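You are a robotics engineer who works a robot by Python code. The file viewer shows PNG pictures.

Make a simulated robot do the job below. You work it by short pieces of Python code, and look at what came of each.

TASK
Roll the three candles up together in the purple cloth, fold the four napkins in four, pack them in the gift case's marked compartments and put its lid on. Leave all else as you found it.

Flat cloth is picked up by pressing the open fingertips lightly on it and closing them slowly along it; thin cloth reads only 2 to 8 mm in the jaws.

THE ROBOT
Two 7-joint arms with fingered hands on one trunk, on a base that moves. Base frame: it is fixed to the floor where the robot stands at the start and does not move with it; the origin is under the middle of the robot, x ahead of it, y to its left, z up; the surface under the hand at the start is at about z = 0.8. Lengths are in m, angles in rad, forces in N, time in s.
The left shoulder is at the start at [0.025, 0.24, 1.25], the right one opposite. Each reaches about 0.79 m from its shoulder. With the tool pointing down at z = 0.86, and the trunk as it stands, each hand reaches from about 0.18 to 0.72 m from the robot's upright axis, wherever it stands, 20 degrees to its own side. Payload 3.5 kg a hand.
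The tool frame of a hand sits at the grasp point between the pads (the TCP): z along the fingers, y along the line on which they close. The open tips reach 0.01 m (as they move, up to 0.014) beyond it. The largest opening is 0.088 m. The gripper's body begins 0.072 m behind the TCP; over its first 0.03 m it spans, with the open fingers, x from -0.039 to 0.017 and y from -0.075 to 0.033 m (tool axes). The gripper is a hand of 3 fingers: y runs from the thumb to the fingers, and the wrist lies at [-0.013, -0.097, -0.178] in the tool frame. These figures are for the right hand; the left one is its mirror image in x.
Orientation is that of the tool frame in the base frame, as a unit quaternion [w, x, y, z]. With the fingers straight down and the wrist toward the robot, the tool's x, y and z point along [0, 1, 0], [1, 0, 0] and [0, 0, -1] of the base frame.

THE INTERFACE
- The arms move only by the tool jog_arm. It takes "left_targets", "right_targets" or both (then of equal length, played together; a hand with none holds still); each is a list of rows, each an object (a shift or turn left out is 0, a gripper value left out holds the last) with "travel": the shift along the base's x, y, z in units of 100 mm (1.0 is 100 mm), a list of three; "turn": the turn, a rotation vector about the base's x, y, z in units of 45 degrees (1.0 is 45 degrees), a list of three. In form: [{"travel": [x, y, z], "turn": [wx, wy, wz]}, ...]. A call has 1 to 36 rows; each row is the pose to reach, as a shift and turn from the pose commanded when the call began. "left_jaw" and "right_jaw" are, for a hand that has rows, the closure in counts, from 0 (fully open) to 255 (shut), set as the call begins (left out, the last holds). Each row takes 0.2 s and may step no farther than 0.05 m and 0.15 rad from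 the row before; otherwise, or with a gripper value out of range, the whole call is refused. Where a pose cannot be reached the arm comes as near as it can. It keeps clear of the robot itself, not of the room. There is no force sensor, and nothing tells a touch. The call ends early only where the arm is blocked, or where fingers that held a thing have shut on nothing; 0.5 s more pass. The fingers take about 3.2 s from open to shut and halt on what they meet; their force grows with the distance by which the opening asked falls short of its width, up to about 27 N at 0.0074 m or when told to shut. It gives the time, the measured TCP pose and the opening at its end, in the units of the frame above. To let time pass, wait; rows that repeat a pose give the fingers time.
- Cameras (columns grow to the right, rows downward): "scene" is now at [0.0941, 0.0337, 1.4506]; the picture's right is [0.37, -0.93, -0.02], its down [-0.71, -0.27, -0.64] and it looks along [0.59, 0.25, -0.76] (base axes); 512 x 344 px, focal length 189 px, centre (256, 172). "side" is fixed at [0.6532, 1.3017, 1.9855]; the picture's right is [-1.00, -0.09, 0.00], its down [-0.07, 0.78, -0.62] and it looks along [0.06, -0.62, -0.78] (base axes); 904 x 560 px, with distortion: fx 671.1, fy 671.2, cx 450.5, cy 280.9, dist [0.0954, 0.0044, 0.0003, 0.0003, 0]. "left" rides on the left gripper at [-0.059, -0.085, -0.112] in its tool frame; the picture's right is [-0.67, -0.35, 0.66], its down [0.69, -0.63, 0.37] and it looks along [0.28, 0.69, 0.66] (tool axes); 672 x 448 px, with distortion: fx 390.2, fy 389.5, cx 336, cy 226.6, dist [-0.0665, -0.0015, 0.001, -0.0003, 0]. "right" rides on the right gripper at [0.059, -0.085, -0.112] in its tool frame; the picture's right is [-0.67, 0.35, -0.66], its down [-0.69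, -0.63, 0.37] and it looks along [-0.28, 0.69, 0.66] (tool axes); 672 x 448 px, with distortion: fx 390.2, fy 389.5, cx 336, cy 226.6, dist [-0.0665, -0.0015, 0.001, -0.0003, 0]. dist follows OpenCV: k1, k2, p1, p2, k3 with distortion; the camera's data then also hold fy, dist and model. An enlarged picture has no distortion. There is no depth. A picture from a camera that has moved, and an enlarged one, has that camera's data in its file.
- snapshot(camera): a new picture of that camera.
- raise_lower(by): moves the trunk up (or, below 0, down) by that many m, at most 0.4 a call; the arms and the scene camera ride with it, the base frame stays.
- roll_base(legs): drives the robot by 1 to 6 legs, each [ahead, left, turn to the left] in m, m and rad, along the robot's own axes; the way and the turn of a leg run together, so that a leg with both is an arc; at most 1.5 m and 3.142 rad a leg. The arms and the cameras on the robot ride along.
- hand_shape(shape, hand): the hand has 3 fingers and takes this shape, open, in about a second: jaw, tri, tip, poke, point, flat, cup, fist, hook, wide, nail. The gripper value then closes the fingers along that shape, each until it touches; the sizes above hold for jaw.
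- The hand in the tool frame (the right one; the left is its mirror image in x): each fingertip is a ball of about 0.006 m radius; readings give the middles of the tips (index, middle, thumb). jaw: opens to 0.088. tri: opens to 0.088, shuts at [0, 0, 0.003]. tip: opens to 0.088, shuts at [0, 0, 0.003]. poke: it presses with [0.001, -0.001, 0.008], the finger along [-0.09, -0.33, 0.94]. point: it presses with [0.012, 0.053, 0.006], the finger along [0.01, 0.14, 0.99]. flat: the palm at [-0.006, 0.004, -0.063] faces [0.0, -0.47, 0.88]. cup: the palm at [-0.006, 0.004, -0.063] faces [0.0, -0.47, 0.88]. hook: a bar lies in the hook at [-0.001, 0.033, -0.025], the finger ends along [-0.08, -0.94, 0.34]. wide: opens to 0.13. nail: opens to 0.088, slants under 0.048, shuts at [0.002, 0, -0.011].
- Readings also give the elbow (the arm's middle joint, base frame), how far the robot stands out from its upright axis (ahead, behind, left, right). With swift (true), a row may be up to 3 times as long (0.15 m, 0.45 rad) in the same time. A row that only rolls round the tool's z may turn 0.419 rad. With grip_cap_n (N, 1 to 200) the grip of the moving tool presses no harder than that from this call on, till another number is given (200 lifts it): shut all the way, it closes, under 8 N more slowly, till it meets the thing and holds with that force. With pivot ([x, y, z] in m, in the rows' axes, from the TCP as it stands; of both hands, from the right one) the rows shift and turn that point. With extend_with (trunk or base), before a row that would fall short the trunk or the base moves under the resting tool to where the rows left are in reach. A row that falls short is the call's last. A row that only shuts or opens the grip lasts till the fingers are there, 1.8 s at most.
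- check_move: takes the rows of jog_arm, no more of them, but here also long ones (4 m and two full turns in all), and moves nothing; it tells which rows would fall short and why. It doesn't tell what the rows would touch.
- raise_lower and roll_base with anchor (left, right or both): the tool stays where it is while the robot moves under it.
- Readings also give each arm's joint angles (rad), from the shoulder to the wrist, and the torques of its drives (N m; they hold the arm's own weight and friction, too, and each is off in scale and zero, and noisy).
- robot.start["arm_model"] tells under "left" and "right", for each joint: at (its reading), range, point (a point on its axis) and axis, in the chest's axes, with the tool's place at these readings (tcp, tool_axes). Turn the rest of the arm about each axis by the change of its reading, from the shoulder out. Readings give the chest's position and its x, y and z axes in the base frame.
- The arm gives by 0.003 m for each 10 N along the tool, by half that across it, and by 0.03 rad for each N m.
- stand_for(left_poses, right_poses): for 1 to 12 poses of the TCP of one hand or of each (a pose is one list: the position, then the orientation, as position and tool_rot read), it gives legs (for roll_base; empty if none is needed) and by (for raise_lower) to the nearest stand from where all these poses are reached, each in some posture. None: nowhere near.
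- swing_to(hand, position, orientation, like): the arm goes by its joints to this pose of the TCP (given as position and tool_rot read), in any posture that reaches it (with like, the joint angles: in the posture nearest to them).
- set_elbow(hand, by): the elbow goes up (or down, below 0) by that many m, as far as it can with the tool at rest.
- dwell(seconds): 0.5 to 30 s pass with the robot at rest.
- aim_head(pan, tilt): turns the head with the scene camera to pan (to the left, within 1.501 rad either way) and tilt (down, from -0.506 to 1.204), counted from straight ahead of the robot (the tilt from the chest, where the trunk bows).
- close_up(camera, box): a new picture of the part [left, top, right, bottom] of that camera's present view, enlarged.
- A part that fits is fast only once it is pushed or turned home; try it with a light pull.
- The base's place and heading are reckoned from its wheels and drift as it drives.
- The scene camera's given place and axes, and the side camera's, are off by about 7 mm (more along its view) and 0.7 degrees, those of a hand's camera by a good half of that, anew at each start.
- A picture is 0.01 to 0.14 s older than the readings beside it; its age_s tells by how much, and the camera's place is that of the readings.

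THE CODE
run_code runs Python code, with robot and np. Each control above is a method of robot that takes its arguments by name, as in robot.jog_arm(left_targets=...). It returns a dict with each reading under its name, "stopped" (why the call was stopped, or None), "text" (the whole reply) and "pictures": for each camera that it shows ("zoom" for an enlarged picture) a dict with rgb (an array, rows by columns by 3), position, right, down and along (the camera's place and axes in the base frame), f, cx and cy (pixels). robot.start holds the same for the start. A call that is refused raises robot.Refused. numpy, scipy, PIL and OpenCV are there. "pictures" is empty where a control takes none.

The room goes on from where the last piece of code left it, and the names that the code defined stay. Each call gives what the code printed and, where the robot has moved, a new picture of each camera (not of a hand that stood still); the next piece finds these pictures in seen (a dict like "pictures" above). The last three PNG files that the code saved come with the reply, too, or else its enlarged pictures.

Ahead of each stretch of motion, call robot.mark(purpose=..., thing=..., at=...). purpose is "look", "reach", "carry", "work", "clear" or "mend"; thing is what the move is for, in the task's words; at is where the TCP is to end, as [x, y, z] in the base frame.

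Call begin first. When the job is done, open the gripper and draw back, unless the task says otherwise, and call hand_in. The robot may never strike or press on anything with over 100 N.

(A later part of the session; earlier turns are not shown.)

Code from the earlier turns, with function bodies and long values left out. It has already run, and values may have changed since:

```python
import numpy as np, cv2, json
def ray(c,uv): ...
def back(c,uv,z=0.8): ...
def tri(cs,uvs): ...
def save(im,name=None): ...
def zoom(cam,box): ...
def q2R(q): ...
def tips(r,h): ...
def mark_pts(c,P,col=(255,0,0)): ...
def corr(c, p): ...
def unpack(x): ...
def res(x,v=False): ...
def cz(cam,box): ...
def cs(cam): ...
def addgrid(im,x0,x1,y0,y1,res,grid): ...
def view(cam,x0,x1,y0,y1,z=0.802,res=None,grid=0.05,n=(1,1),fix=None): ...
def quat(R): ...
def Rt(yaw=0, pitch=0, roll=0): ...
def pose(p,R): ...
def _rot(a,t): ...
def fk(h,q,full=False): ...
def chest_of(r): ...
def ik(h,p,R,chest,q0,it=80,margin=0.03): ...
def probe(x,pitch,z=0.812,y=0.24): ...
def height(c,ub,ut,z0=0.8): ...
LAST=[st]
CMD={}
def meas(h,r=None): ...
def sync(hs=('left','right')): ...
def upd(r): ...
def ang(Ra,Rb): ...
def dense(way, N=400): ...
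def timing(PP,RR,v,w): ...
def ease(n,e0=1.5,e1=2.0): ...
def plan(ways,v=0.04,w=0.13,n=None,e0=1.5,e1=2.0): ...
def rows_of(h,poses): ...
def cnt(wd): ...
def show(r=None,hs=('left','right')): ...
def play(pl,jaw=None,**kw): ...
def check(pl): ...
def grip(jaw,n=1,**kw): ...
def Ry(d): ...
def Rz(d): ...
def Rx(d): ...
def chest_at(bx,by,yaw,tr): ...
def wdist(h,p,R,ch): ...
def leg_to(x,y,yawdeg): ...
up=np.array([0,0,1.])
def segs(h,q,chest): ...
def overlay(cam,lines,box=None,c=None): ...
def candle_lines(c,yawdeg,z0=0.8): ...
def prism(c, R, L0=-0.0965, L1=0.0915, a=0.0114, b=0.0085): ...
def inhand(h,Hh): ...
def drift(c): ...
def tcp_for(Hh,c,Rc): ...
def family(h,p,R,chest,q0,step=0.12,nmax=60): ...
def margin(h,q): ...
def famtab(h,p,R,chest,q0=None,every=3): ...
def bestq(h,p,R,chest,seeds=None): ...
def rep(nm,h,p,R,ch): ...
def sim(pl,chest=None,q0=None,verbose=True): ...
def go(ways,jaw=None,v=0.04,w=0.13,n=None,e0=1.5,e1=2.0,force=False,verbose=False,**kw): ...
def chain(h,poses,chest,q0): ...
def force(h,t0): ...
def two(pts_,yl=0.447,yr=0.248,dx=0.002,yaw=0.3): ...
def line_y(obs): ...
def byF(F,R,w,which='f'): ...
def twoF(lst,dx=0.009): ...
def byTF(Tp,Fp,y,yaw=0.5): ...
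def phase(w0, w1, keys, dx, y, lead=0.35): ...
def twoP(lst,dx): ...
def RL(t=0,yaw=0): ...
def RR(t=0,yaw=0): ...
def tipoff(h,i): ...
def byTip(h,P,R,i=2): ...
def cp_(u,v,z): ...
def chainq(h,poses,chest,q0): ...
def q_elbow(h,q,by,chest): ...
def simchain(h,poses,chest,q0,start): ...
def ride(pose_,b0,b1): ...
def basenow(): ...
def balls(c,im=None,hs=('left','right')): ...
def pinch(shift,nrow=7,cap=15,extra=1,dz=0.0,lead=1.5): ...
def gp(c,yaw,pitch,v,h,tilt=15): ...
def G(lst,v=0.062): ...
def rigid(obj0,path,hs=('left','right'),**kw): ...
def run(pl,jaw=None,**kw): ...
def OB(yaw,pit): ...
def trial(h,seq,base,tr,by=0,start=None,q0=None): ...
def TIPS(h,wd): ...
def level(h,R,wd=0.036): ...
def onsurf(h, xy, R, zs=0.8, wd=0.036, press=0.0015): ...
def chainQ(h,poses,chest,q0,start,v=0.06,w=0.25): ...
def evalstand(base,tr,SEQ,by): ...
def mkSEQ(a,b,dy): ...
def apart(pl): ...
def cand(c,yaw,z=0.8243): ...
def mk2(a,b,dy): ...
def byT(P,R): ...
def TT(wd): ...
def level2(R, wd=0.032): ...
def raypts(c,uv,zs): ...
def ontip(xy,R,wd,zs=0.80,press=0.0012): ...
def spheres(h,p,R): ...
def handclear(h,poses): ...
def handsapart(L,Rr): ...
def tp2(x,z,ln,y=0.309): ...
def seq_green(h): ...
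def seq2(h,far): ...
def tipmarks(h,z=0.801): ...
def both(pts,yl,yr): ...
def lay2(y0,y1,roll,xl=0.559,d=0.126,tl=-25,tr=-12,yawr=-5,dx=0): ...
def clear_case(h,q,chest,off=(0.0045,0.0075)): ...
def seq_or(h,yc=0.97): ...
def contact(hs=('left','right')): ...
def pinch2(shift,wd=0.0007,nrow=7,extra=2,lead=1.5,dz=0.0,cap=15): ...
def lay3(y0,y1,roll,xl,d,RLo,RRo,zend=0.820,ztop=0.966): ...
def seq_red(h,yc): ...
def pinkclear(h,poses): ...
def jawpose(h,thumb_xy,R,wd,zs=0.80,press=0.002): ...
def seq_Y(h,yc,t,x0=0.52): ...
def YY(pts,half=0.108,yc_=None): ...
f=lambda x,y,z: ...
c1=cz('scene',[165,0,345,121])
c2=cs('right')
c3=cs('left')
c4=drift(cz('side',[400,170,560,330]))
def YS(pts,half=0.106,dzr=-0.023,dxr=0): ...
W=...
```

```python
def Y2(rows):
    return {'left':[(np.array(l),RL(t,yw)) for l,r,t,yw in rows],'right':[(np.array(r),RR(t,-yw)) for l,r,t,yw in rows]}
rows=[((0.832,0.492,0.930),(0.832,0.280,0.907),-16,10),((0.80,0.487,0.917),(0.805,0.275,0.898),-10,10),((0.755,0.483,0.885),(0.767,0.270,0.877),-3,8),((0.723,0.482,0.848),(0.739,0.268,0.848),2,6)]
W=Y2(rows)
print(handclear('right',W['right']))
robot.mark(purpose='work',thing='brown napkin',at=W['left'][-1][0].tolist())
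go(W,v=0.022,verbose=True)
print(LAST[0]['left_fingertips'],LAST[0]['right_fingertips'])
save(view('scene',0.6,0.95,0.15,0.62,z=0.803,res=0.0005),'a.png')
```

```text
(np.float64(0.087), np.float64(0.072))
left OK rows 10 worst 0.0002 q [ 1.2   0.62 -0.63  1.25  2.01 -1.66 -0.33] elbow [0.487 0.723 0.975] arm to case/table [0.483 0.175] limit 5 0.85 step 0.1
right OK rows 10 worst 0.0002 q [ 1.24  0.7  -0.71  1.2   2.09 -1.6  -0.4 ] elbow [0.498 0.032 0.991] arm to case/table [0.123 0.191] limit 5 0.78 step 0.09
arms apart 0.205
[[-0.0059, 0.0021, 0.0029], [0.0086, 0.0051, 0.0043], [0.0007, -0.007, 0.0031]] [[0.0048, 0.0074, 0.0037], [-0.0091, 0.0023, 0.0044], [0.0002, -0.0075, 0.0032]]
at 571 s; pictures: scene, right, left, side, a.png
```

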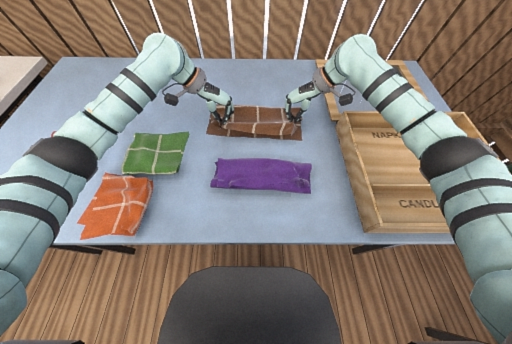

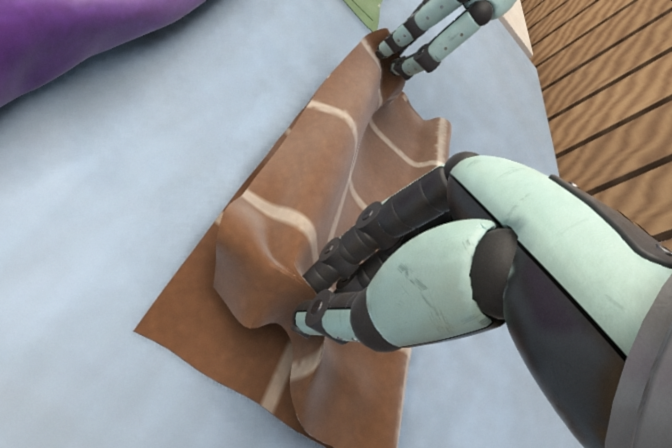

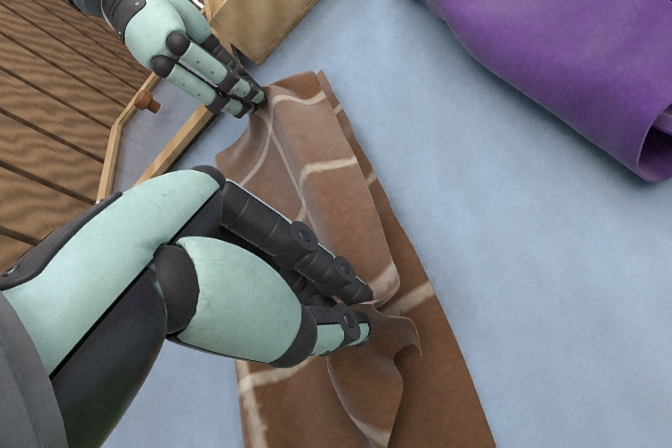

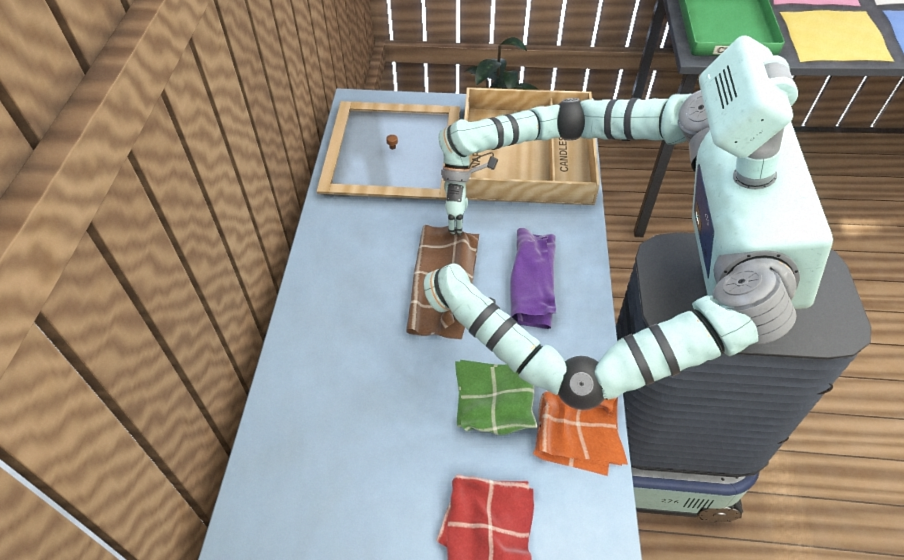

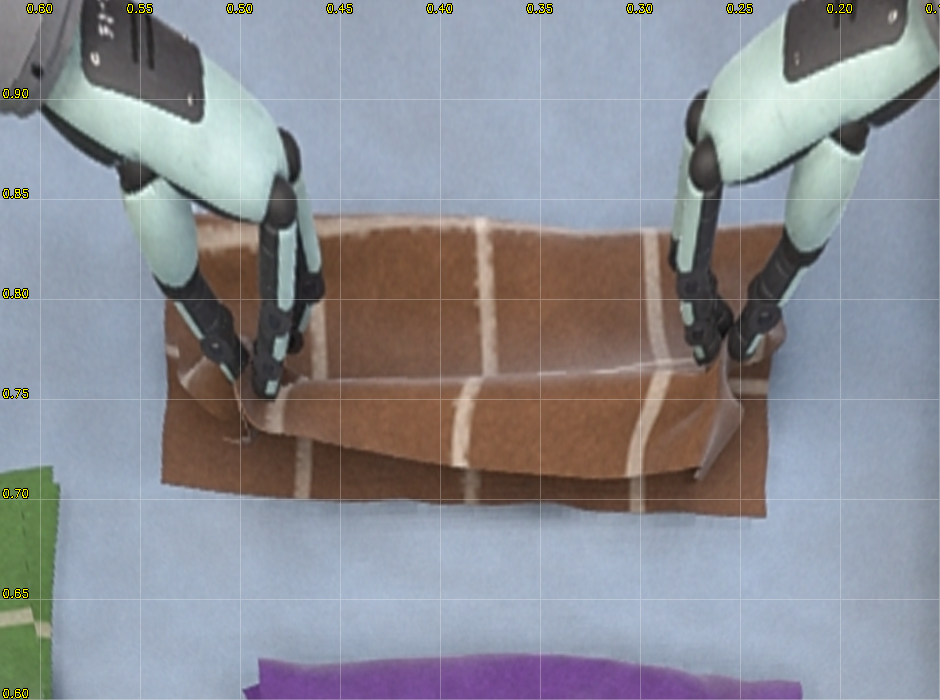

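```python
W=Y2([((0.725,0.482,0.828),(0.744,0.270,0.828),0,5),((0.727,0.482,0.8125),(0.747,0.270,0.8125),0,4)])
for h in W: W[h]=[(p,level(h,R,0.02)) for p,R in W[h]]
t0={h:np.array(LAST[0][h+'_joint torques']) for h in ('left','right')}
robot.mark(purpose='work',thing='brown napkin',at=W['left'][-1][0].tolist())
go(W,v=0.015)
contact()
save(view('scene',0.6,0.95,0.15,0.62,z=0.803,res=0.0005),'a.png')
```

```text
left [-0.  -0.6  2.5] [[0.7209, 0.4788, 0.8095], [0.7268, 0.4884, 0.8092]] [-0.0004 -0.0006 -0.0001] 0.0
right [-0.6 -0.   4.9] [[0.7424, 0.2791, 0.8101], [0.7448, 0.2646, 0.8091]] [-0.0003  0.0013  0.0012] 0.0
at 572 s; pictures: scene, right, left, side, a.png
```

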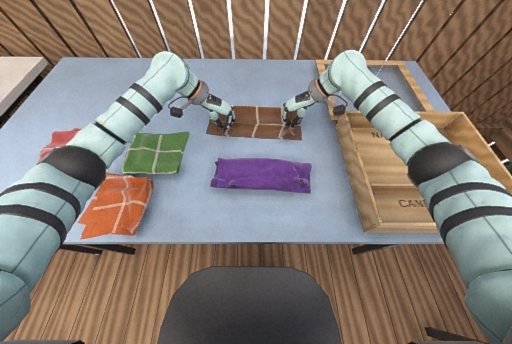

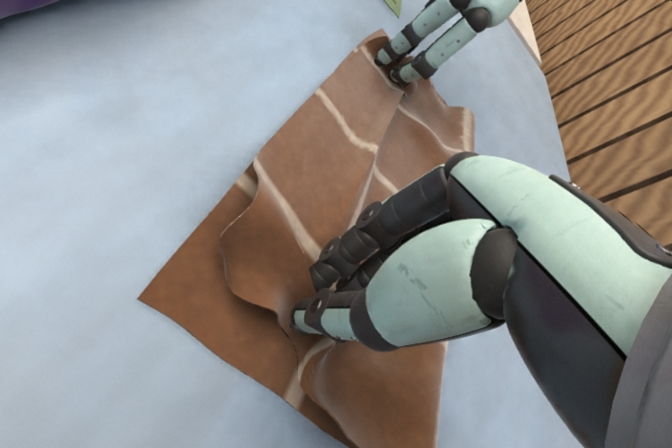

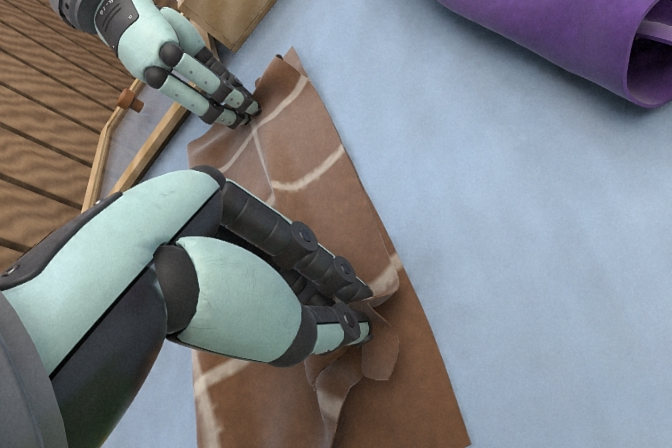

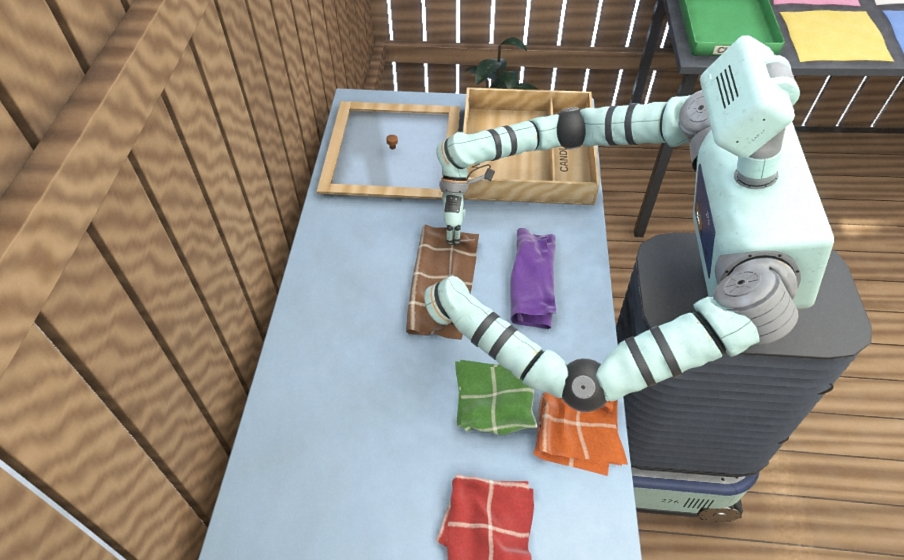

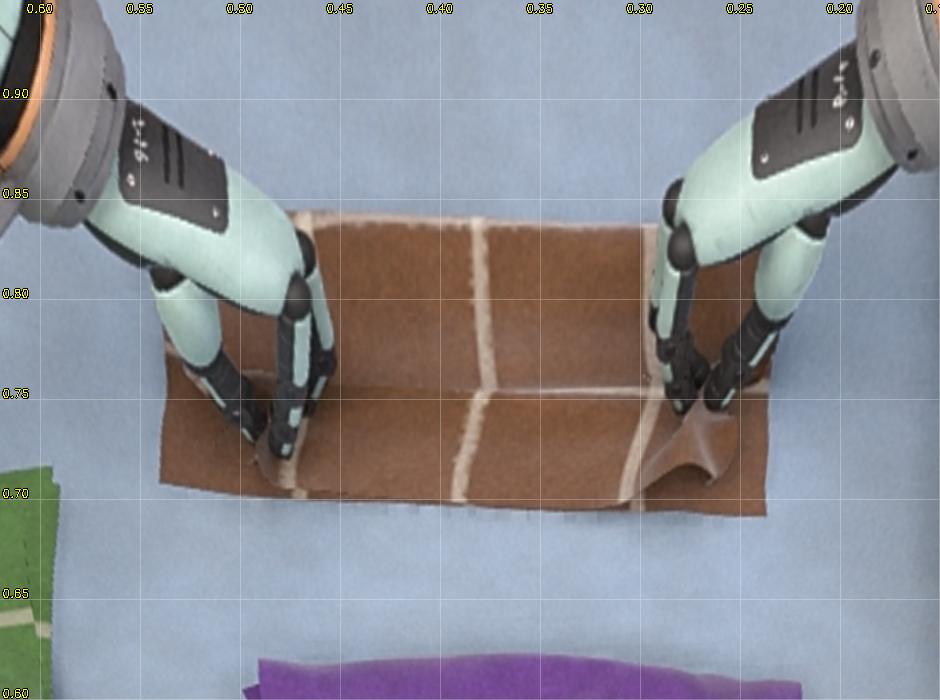

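```python
robot.mark(purpose='clear',thing='brown napkin',at=(CMD['left'][0]+np.array([0,0.02,0.06])).tolist())
pl={}
for h,s,dx in (('left',1,-0.004),('right',-1,-0.004)):
    p,R=CMD[h]; pl[h]=[(p+np.array([dx,s*0.018,0.0005 if h=='right' else -0.0002])*min(1,(i+1.5)/7),R) for i in range(7)]
run(pl,{'left':0.036,'right':0.036})
go({h:[(CMD[h][0]+np.array([0,s*0.004,0.055]),CMD[h][1])] for h,s in (('left',1),('right',-1))},v=0.025)
save(view('scene',0.6,0.95,0.15,0.62,z=0.803,res=0.0005),'a.png')
```

```text
left OK rows 7 worst 0.0001 q [ 1.12  0.62 -0.6   1.22  1.97 -1.62 -0.48] elbow [0.474 0.727 0.957] arm to case/table [0.477 0.157] limit 5 0.89 step 0.02
right OK rows 7 worst 0.0001 q [ 1.17  0.67 -0.67  1.14  2.05 -1.57 -0.56] elbow [0.489 0.032 0.973] arm to case/table [0.105 0.173] limit 5 0.82 step 0.01
arms apart 0.222
at 575 s; pictures: scene, right, left, side, a.png
```

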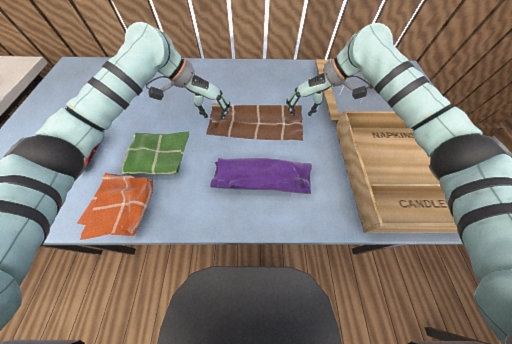

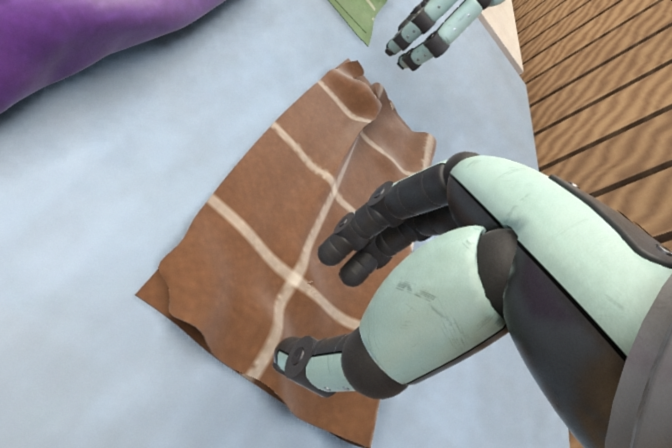

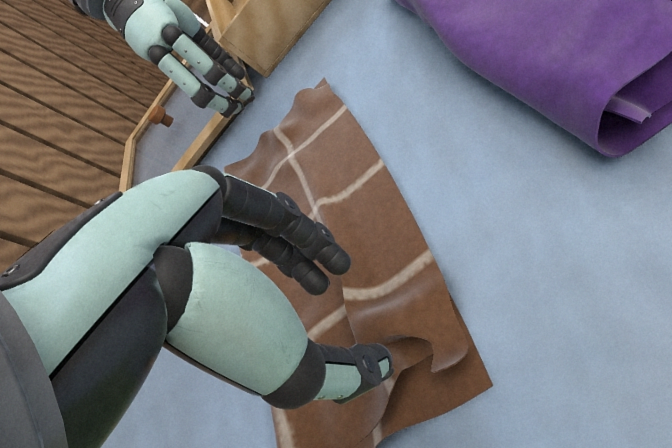

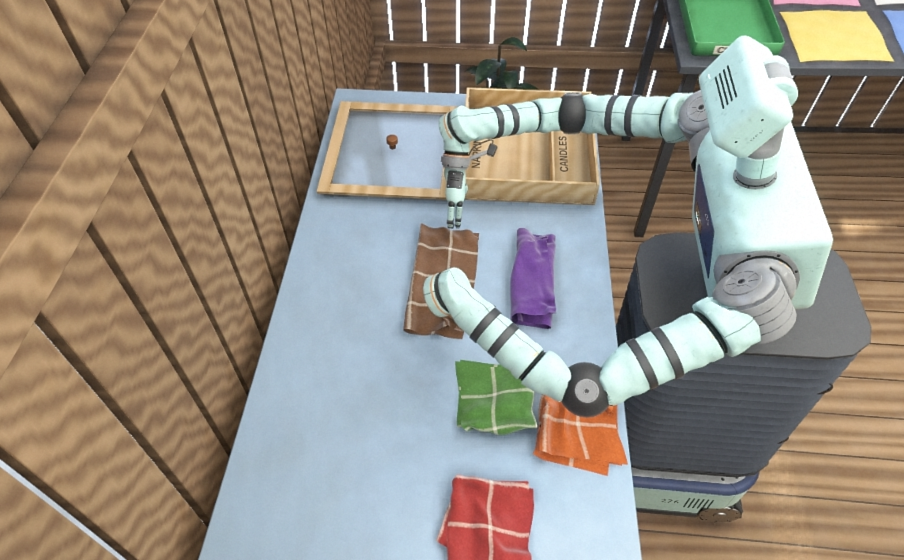

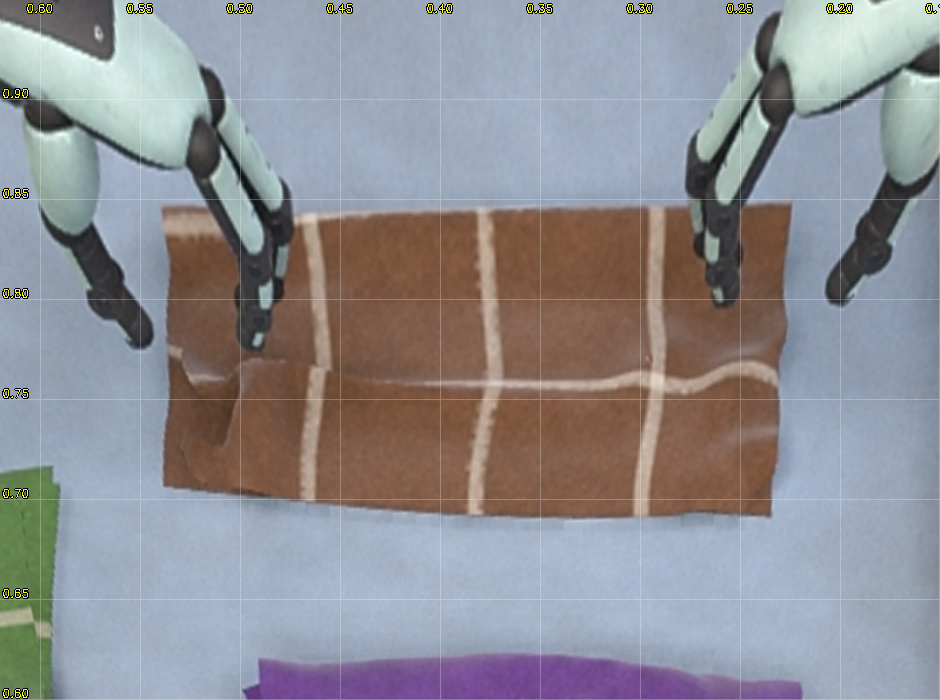

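```python
yc=0.384
best=[]
for tl,tr_,yl,yr in ((-8,-8,0,0),(-12,-8,0,0),(-15,-10,0,0),(-18,-12,0,0),(-15,-5,0,0)):
    PL,RLp=jawpose('left',(0.721,yc+0.026),RL(tl,yl),0.04,press=0.001)
    PR,RRp=jawpose('right',(0.819,yc-0.026),RR(tr_,yr),0.04,press=0.001)
    W={'left':[(PL+np.array([0,0.055,0.065]),RLp),(PL+up*0.04,RLp),(PL,RLp)],'right':[(PR+np.array([-0.012,-0.075,0.065]),RRp),(PR+up*0.04,RRp),(PR,RRp)]}
    L3=lay3(0.36,0.535,24,PL[0],PR[0]-PL[0],RLp,RRp)
    for h in W: W[h]=W[h]+L3[h]
    pl=plan(W,0.035,0.13); sim(pl); 
    print(tl,tr_,sim.ok,handsapart(pl['left'],pl['right']).min(),check(pl)[:30] if len(pl['left'])<=36 else '')
```

```text
left OK rows 19 worst 0.0002 q [ 0.88  0.62 -0.28  1.23  2.2  -1.58 -0.89] elbow [0.428 0.754 0.909] arm to case/table [0.379 0.109] limit 5 0.66 step 0.13
right BAD rows 19 worst 0.0834 q [ 1.78 -0.19 -0.45  0.06  1.14 -1.32 -0.68] elbow [0.485 0.321 1.076] arm to case/table [0.134 0.194] limit 4 0.03 step 0.32
arms apart 0.09
-8 -8 False 0.026 right hand would fall short: r
left OK rows 19 worst 0.0002 q [ 0.84  0.62 -0.26  1.3   2.15 -1.51 -0.93] elbow [0.418 0.758 0.9  ] arm to case/table [0.379 0.1  ] limit 5 0.71 step 0.13
right BAD rows 19 worst 0.0834 q [ 1.78 -0.19 -0.45  0.06  1.14 -1.32 -0.68] elbow [0.485 0.321 1.076] arm to case/table [0.134 0.194] limit 4 0.03 step 0.32
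arms apart 0.093
-12 -8 False 0.028 right hand would fall short: r
left OK rows 19 worst 0.0001 q [ 0.8   0.62 -0.24  1.35  2.11 -1.46 -0.97] elbow [0.41  0.76  0.894] arm to case/table [0.38  0.094] limit 5 0.75 step 0.14
right BAD rows 19 worst 0.0784 q [ 1.77 -0.2  -0.59  0.06  1.26 -1.29 -0.71] elbow [0.482 0.325 1.072] arm to case/table [0.133 0.193] limit 4 0.03 step 0.35
arms apart 0.095
-15 -10 False 0.029 right hand would fall short: r
left OK rows 19 worst 0.0001 q [ 0.77  0.62 -0.23  1.4   2.08 -1.41 -1.  ] elbow [0.402 0.763 0.888] arm to case/table [0.383 0.088] limit 5 0.79 step 0.15
right BAD rows 19 worst 0.0726 q [ 1.64 -0.11 -0.68  0.37  1.26 -1.39 -0.55] elbow [0.496 0.294 1.04 ] arm to case/table [0.133 0.192] limit 4 0.16 step 0.27
arms apart 0.097
-18 -12 False 0.033 right hand would fall short: r
left OK rows 19 worst 0.0001 q [ 0.8   0.62 -0.24  1.35  2.11 -1.46 -0.97] elbow [0.41  0.76  0.894] arm to case/table [0.38  0.094] limit 5 0.75 step 0.14
right BAD rows 19 worst 0.0902 q [ 1.77 -0.19 -0.74  0.06  1.47 -1.36 -0.66] elbow [0.482 0.324 1.069] arm to case/table [0.134 0.195] limit 4 0.03 step 0.36
arms apart 0.098
-15 -5 False 0.036 right hand would fall short: r
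at 575 s; pictures: scene, side
```

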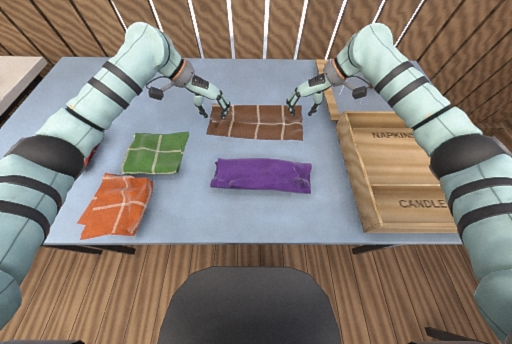

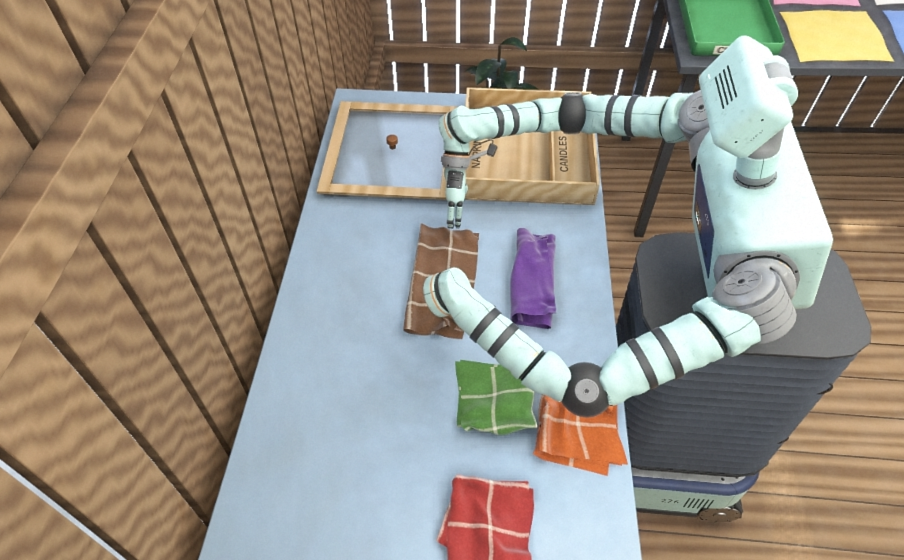

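```python
for tl,tr_ in ((-12,-10),(-15,-12),(-18,-15)):
    PL,RLp=jawpose('left',(0.721,yc+0.026),RL(tl,0),0.04,press=0.001)
    PR,RRp=jawpose('right',(0.819,yc-0.026),RR(tr_,0),0.04,press=0.001)
    W={'left':[(PL+np.array([0,0.055,0.065]),RLp),(PL+up*0.04,RLp),(PL,RLp)],'right':[(PR+np.array([-0.012,-0.075,0.065]),RRp),(PR+up*0.04,RRp),(PR,RRp)]}
    L3=lay3(0.26,0.43,15,0.665,PR[0]-PL[0],RLp,RRp)
    for h in W: W[h]=W[h]+[(W[h][-1][0]+np.array([-0.01,0,0.08]),W[h][-1][1])]+L3[h]
    pl=plan(W,0.035,0.13); sim(pl); 
    print(tl,tr_,sim.ok,handsapart(pl['left'],pl['right']).min(),check(pl)[:30] if len(pl['left'])<=36 else '')
```

```text
left OK rows 22 worst 0.0001 q [ 0.85  0.59 -0.51  1.66  1.77 -1.3  -0.56] elbow [0.421 0.744 0.894] arm to case/table [0.363 0.094] limit 2 0.72 step 0.12
right OK rows 22 worst 0.0002 q [ 1.5   0.21 -0.87  0.79  1.67 -1.48 -0.47] elbow [0.524 0.195 1.013] arm to case/table [0.133 0.188] limit 4 0.26 step 0.23
arms apart 0.083
-12 -10 True 0.027 every row is in reach
left fin
left OK rows 22 worst 0.0002 q [ 0.83  0.6  -0.51  1.7   1.71 -1.26 -0.58] elbow [0.415 0.747 0.89 ] arm to case/table [0.361 0.09 ] limit 2 0.72 step 0.14
right OK rows 22 worst 0.0002 q [ 1.48  0.23 -0.87  0.85  1.64 -1.46 -0.46] elbow [0.524 0.188 1.008] arm to case/table [0.133 0.187] limit 4 0.45 step 0.14
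arms apart 0.086
-15 -12 True 0.028 every row is in reach
left fin
left OK rows 22 worst 0.0002 q [ 0.8   0.6  -0.51  1.74  1.66 -1.21 -0.6 ] elbow [0.409 0.75  0.886] arm to case/table [0.359 0.086] limit 2 0.71 step 0.14
right OK rows 22 worst 0.0002 q [ 1.45  0.26 -0.88  0.93  1.58 -1.43 -0.45] elbow [0.523 0.178 1.001] arm to case/table [0.132 0.185] limit 4 0.61 step 0.13
arms apart 0.091
-18 -15 True 0.03 every row is in reach
left fin
at 575 s; pictures: scene, side
```

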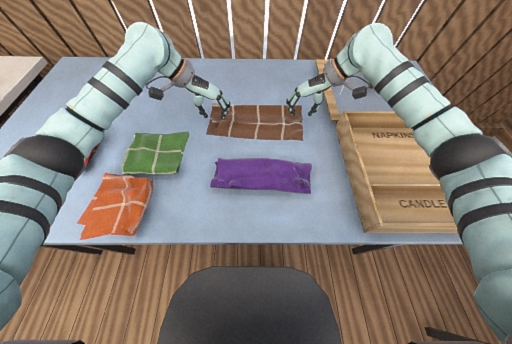

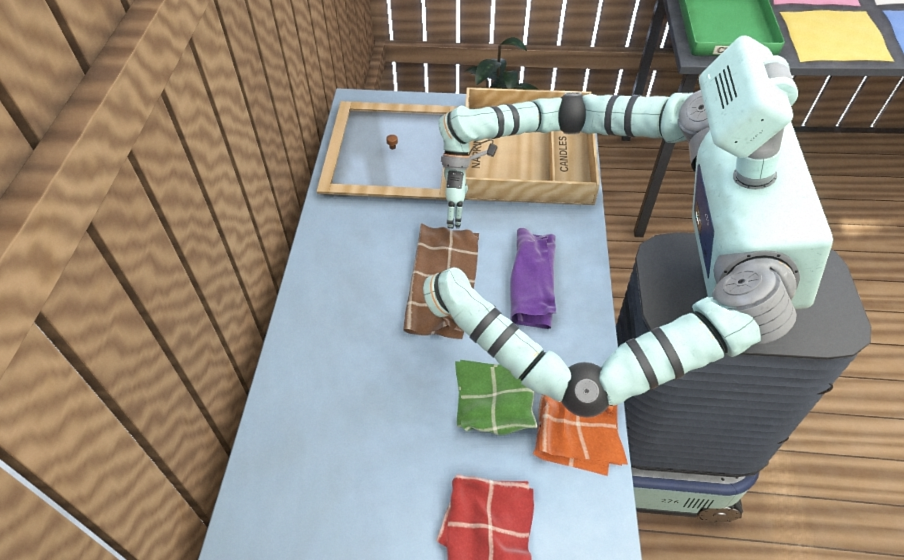

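```python
PL,RLp=jawpose('left',(0.720,yc+0.026),RL(-12,0),0.04,press=0.001)
PR,RRp=jawpose('right',(0.819,yc-0.026),RR(-12,0),0.04,press=0.001)
W={'left':[(PL+np.array([0,0.055,0.06]),RLp),(PL+up*0.035,RLp)],'right':[(PR+np.array([-0.012,-0.075,0.06]),RRp),(PR+up*0.035,RRp)]}
pl=plan(W,0.035,0.13); print(handsapart(pl['left'],pl['right']))
robot.mark(purpose='reach',thing='brown napkin',at=PL.tolist())
go(W,jaw={'left':0.04,'right':0.04},v=0.035,verbose=True)
for h,P,R in (('left',PL,RLp),('right',PR,RRp)):
    T=TIPS(h,0.04)@R.T+P; print(T.round(4)); save(overlay(h,[np.r_[t[:2],0.804] for t in T]),h+'.png')
```

```text
[0.154 0.121 0.093 0.068 0.057 0.041 0.038]
left OK rows 7 worst 0.0001 q [ 1.2   0.46 -0.67  1.37  1.69 -1.47 -0.39] elbow [0.491 0.676 0.954] arm to case/table [0.391 0.154] limit 5 0.82 step 0.1
right OK rows 7 worst 0.0001 q [ 1.49  0.29 -0.68  0.59  1.85 -1.38 -0.86] elbow [0.53  0.171 1.022] arm to case/table [0.132 0.2  ] limit 4 0.56 step 0.13
arms apart 0.097
[[0.7151 0.3583 0.8063]
 [0.7286 0.3573 0.8089]
 [0.72   0.41   0.8063]]
[[0.8141 0.4097 0.8063]
 [0.8276 0.4107 0.8089]
 [0.819  0.358  0.8063]]
at 578 s; pictures: scene, right, left, side, left.png, right.png
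```

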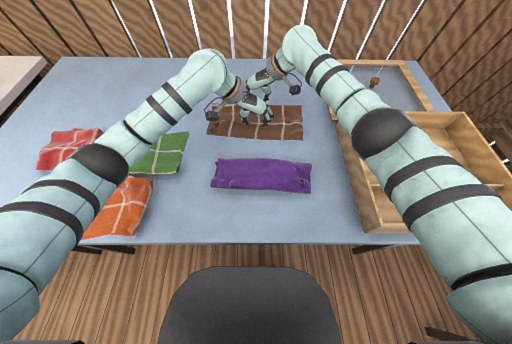

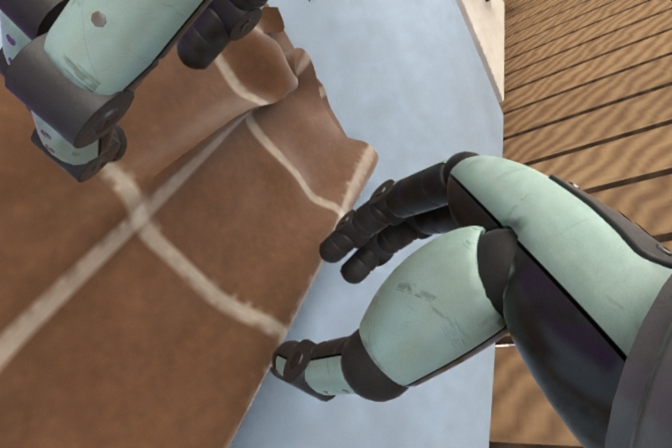

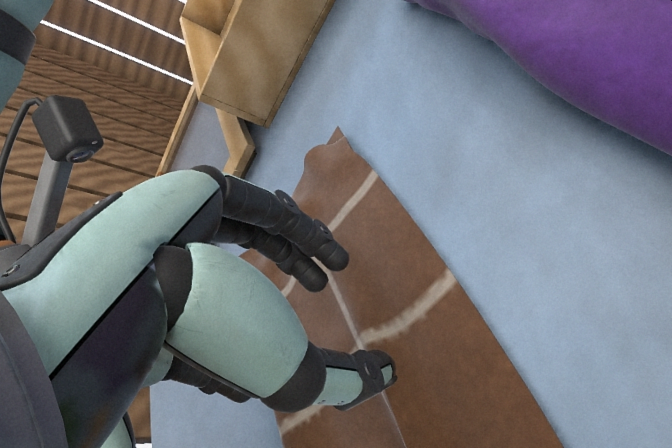

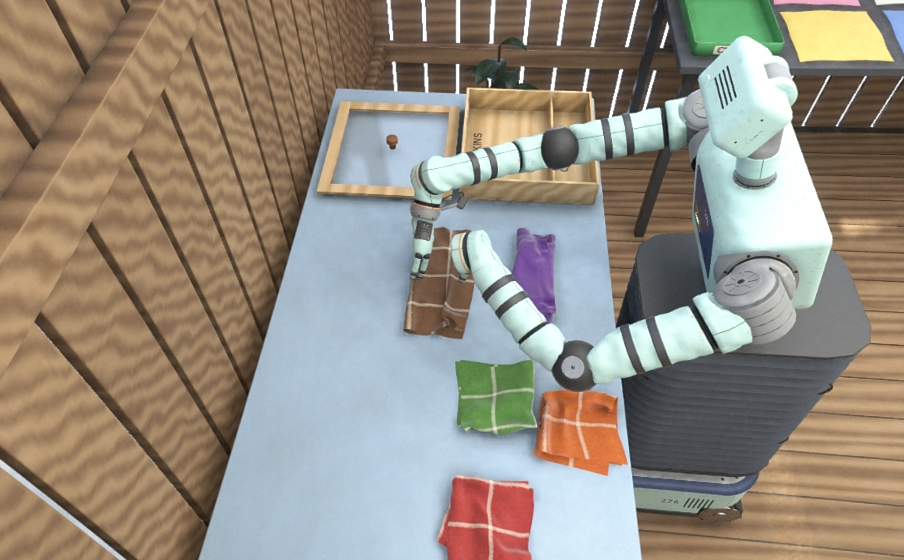

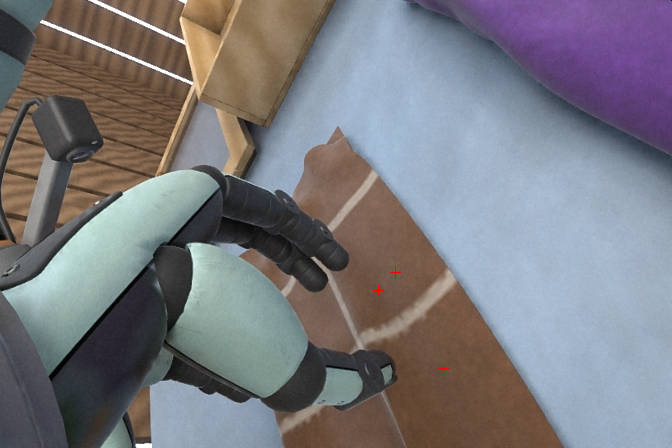

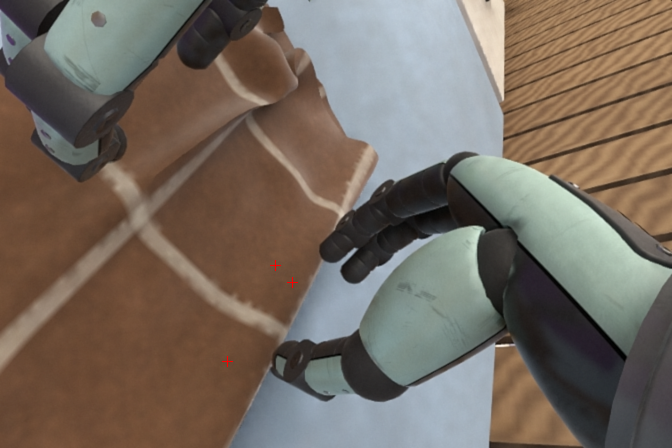

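```python
PR2=PR+np.array([-0.002,0,0]); PL2=PL+np.array([-0.002,0,0])
t0={h:np.array(LAST[0][h+'_joint torques']) for h in ('left','right')}
go({'left':[(PL2,RLp)],'right':[(PR2,RRp)]},v=0.015)
print(contact())
```

```text
left [-0.5  1.6  5.5] [[0.7123, 0.3579, 0.8072], [0.7175, 0.4109, 0.808]] [-0.0002 -0.0002  0.001 ] 0.04
right [3.4 0.  5. ] [[0.8116, 0.4105, 0.8078], [0.8181, 0.359, 0.8081]] [-0.      0.0006  0.0013] 0.0396
False
at 579 s; pictures: scene, right, left, side
```

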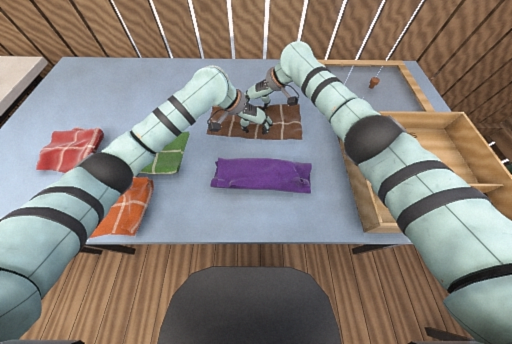

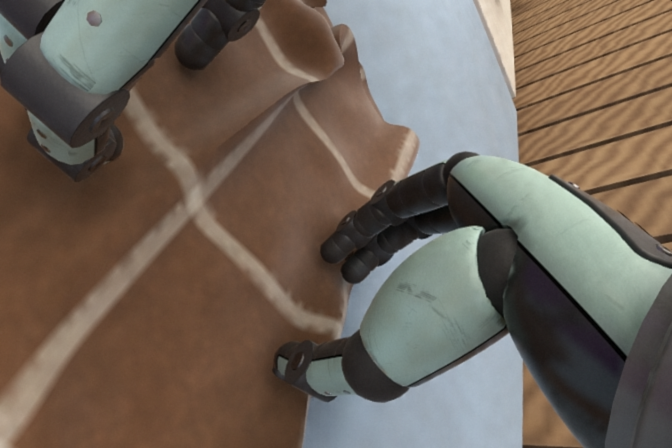

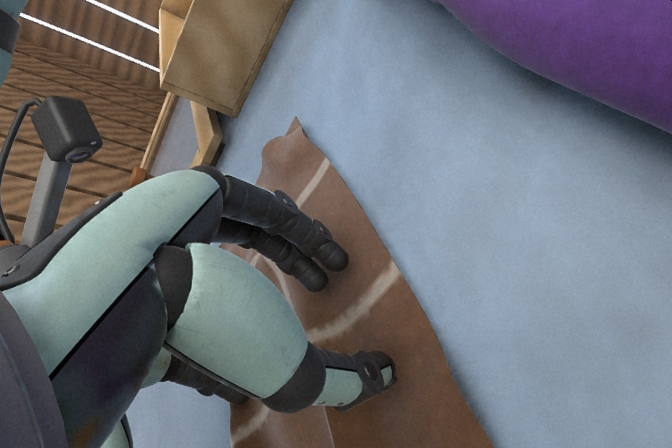

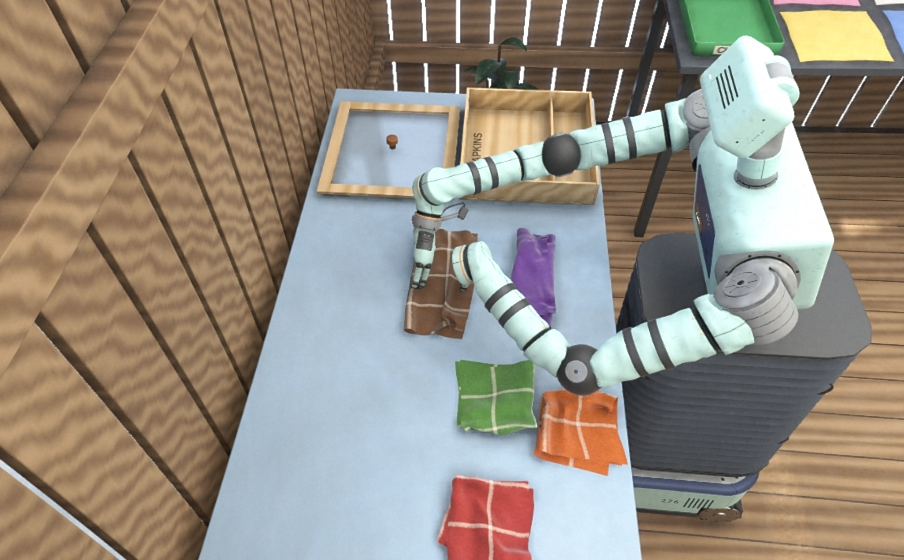

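```python
robot.mark(purpose='work',thing='brown napkin',at=(CMD['left'][0]+up*0.05).tolist())
pinch2({'left':np.zeros(3),'right':np.zeros(3)},wd=0.0,nrow=8,extra=2,cap=6,dz=0.0018)
go({h:[(CMD[h][0]+np.array([-0.008,0,0.055]),CMD[h][1])] for h in ('left','right')},v=0.02)
for h in ('left','right'): print(LAST[0][h+'_grip_width'],LAST[0][h+'_fingertips'])
save(cz('scene',[195,80,315,161])['rgb'],'a.png')
```

```text
left 0.0 [[-0.0047, 0.0023, 0.0036], [0.009, 0.0012, 0.0047], [0.001, -0.0098, 0.0047]]
right 0.0 [[0.0052, 0.0075, 0.0019], [-0.0084, 0.0003, 0.0045], [0.0001, -0.0063, 0.0029]]
0.0 [[-0.0047, 0.0023, 0.0036], [0.009, 0.0012, 0.0047], [0.001, -0.0098, 0.0047]]
0.0 [[0.0056, 0.0073, 0.0015], [-0.0084, 0.0003, 0.0045], [0.001, -0.0053, 0.002]]
at 586 s; pictures: scene, right, left, side, a.png
```

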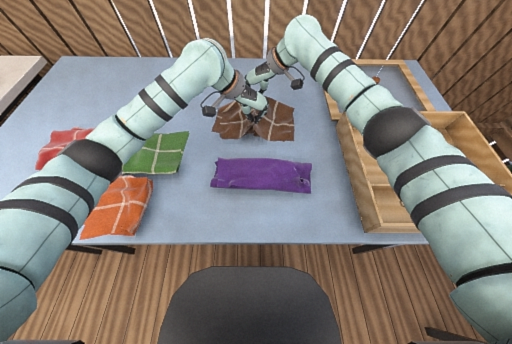

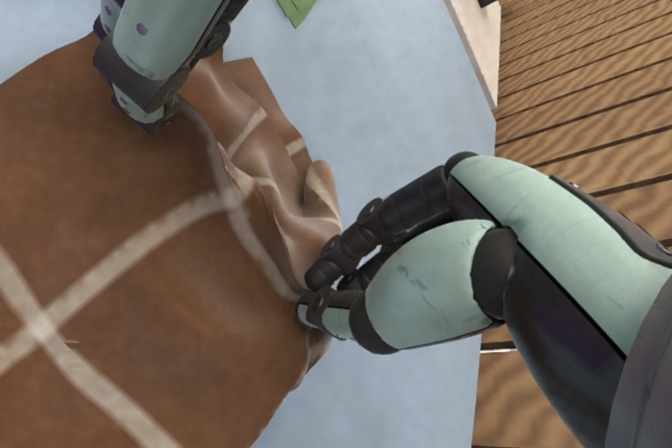

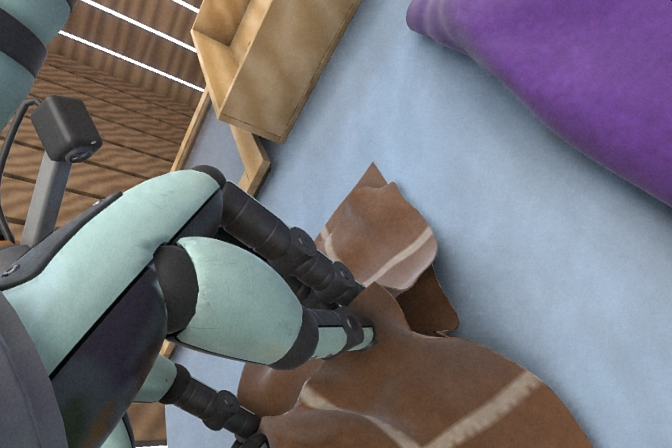

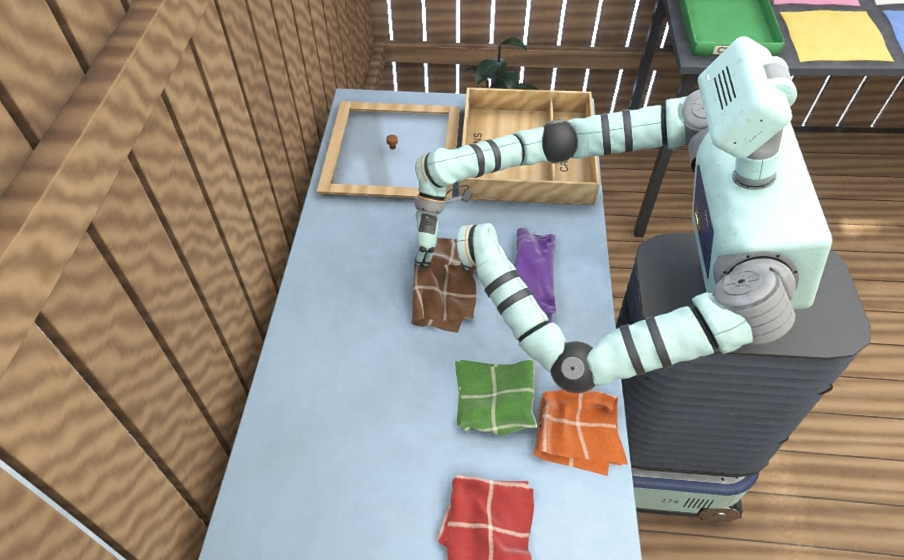

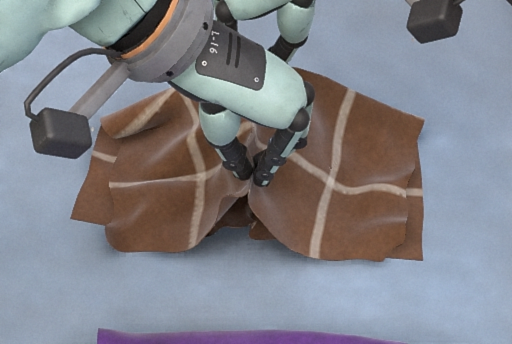

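```python
c1=cz('scene',[232,112,280,144]); save(c1['rgb'],'a.png')
c2=cz('left',[320,240,500,360]); save(c2['rgb'],'b.png')
c3=cz('side',[400,230,500,340]); save(c3['rgb'],'c.png')
```

```text
at 586 s; pictures: a.png, b.png, c.png
```

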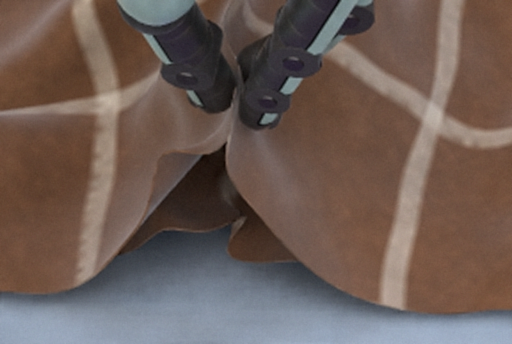

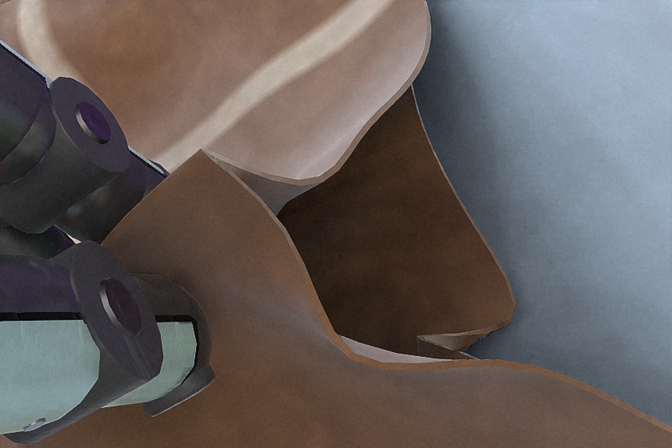

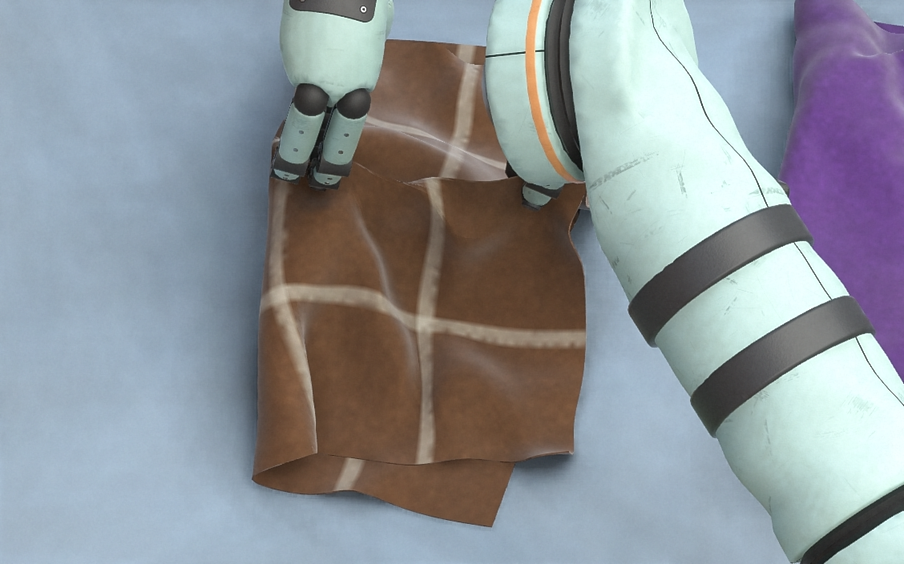

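```python
print('ridge top',tri([c1,c2],[(243,215),(418,337)]))
print('right foot',tri([c1,c2],[(231,255),(513,315)]))
print('edge right',back(c1,(297,262),0.802),'edge left',back(c1,(125,253),0.802),back(c1,(160,232),0.802))
print('top ridge end',tri([c1,c2],[(233,105),(203,151)]))
print(meas('left')[0],meas('right')[0])
c4=drift(c3)
print('C',back(c4,(492,526),0.802),'D',back(c4,(573,453),0.806),'spine L',back(c4,(253,478),0.81))
c5=cz('scene',[195,80,315,161]); print('B',back(c5,(423,260),0.802),'A',back(c5,(405,243),0.81),'C',back(c5,(71,219),0.802),'D',back(c5,(110,248),0.806))
```

```text
ridge top (array([0.7156, 0.3853, 0.807 ]), [0.00012273270797294786, 0.00012273270797306008])
right foot (array([0.706 , 0.3886, 0.8   ]), [0.0003451079284737979, 0.0003451079284739145])
edge right [[0.7027 0.369  0.802 ]] edge left [[0.7045 0.4196 0.802 ]] [[0.7128 0.4097 0.802 ]]
top ridge end (array([0.6918, 0.3887, 0.8713]), [0.003923469921596277, 0.003923469921596425])
[0.7093 0.3842 0.8655] [0.8079 0.3848 0.8649]
C [[0.7178 0.5261 0.802 ]] D [[0.6868 0.4891 0.806 ]] spine L [[0.8182 0.5161 0.81  ]]
B [[0.6873 0.2622 0.802 ]] A [[0.696  0.2761 0.81  ]] C [[0.7175 0.5225 0.802 ]] D [[0.6879 0.4895 0.806 ]]
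at 586 s; pictures: 1343_zoom.png
```

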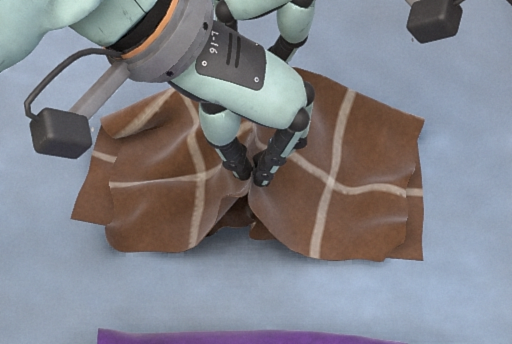

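```python
PL3,RL3=jawpose('left',(0.728,0.386+0.026),RL(-12,0),0.04,press=0.001)
print(PL3,handsapart([(PL3,RL3)],[CMD['right']]),handsapart([(PL3+up*0.03,RL3)],[CMD['right']]))
```

```text
[0.7272 0.3859 0.8099] [0.037] [0.025]
at 586 s; pictures: none, as the robot has not moved
```

```python
robot.mark(purpose='mend',thing='brown napkin',at=PL3.tolist())
go({'left':[(PL3+np.array([-0.004,0,0.03]),RL3),(PL3+up*0.012,RL3)]},v=0.02)
t0={h:np.array(LAST[0][h+'_joint torques']) for h in ('left','right')}
grip({'left':0.04},n=1)
print(LAST[0]['left_grip_width'])
save(cz('scene',[215,100,295,154])['rgb'],'a.png')
```

```text
0.0389
at 588 s; pictures: scene, left, side, a.png
```

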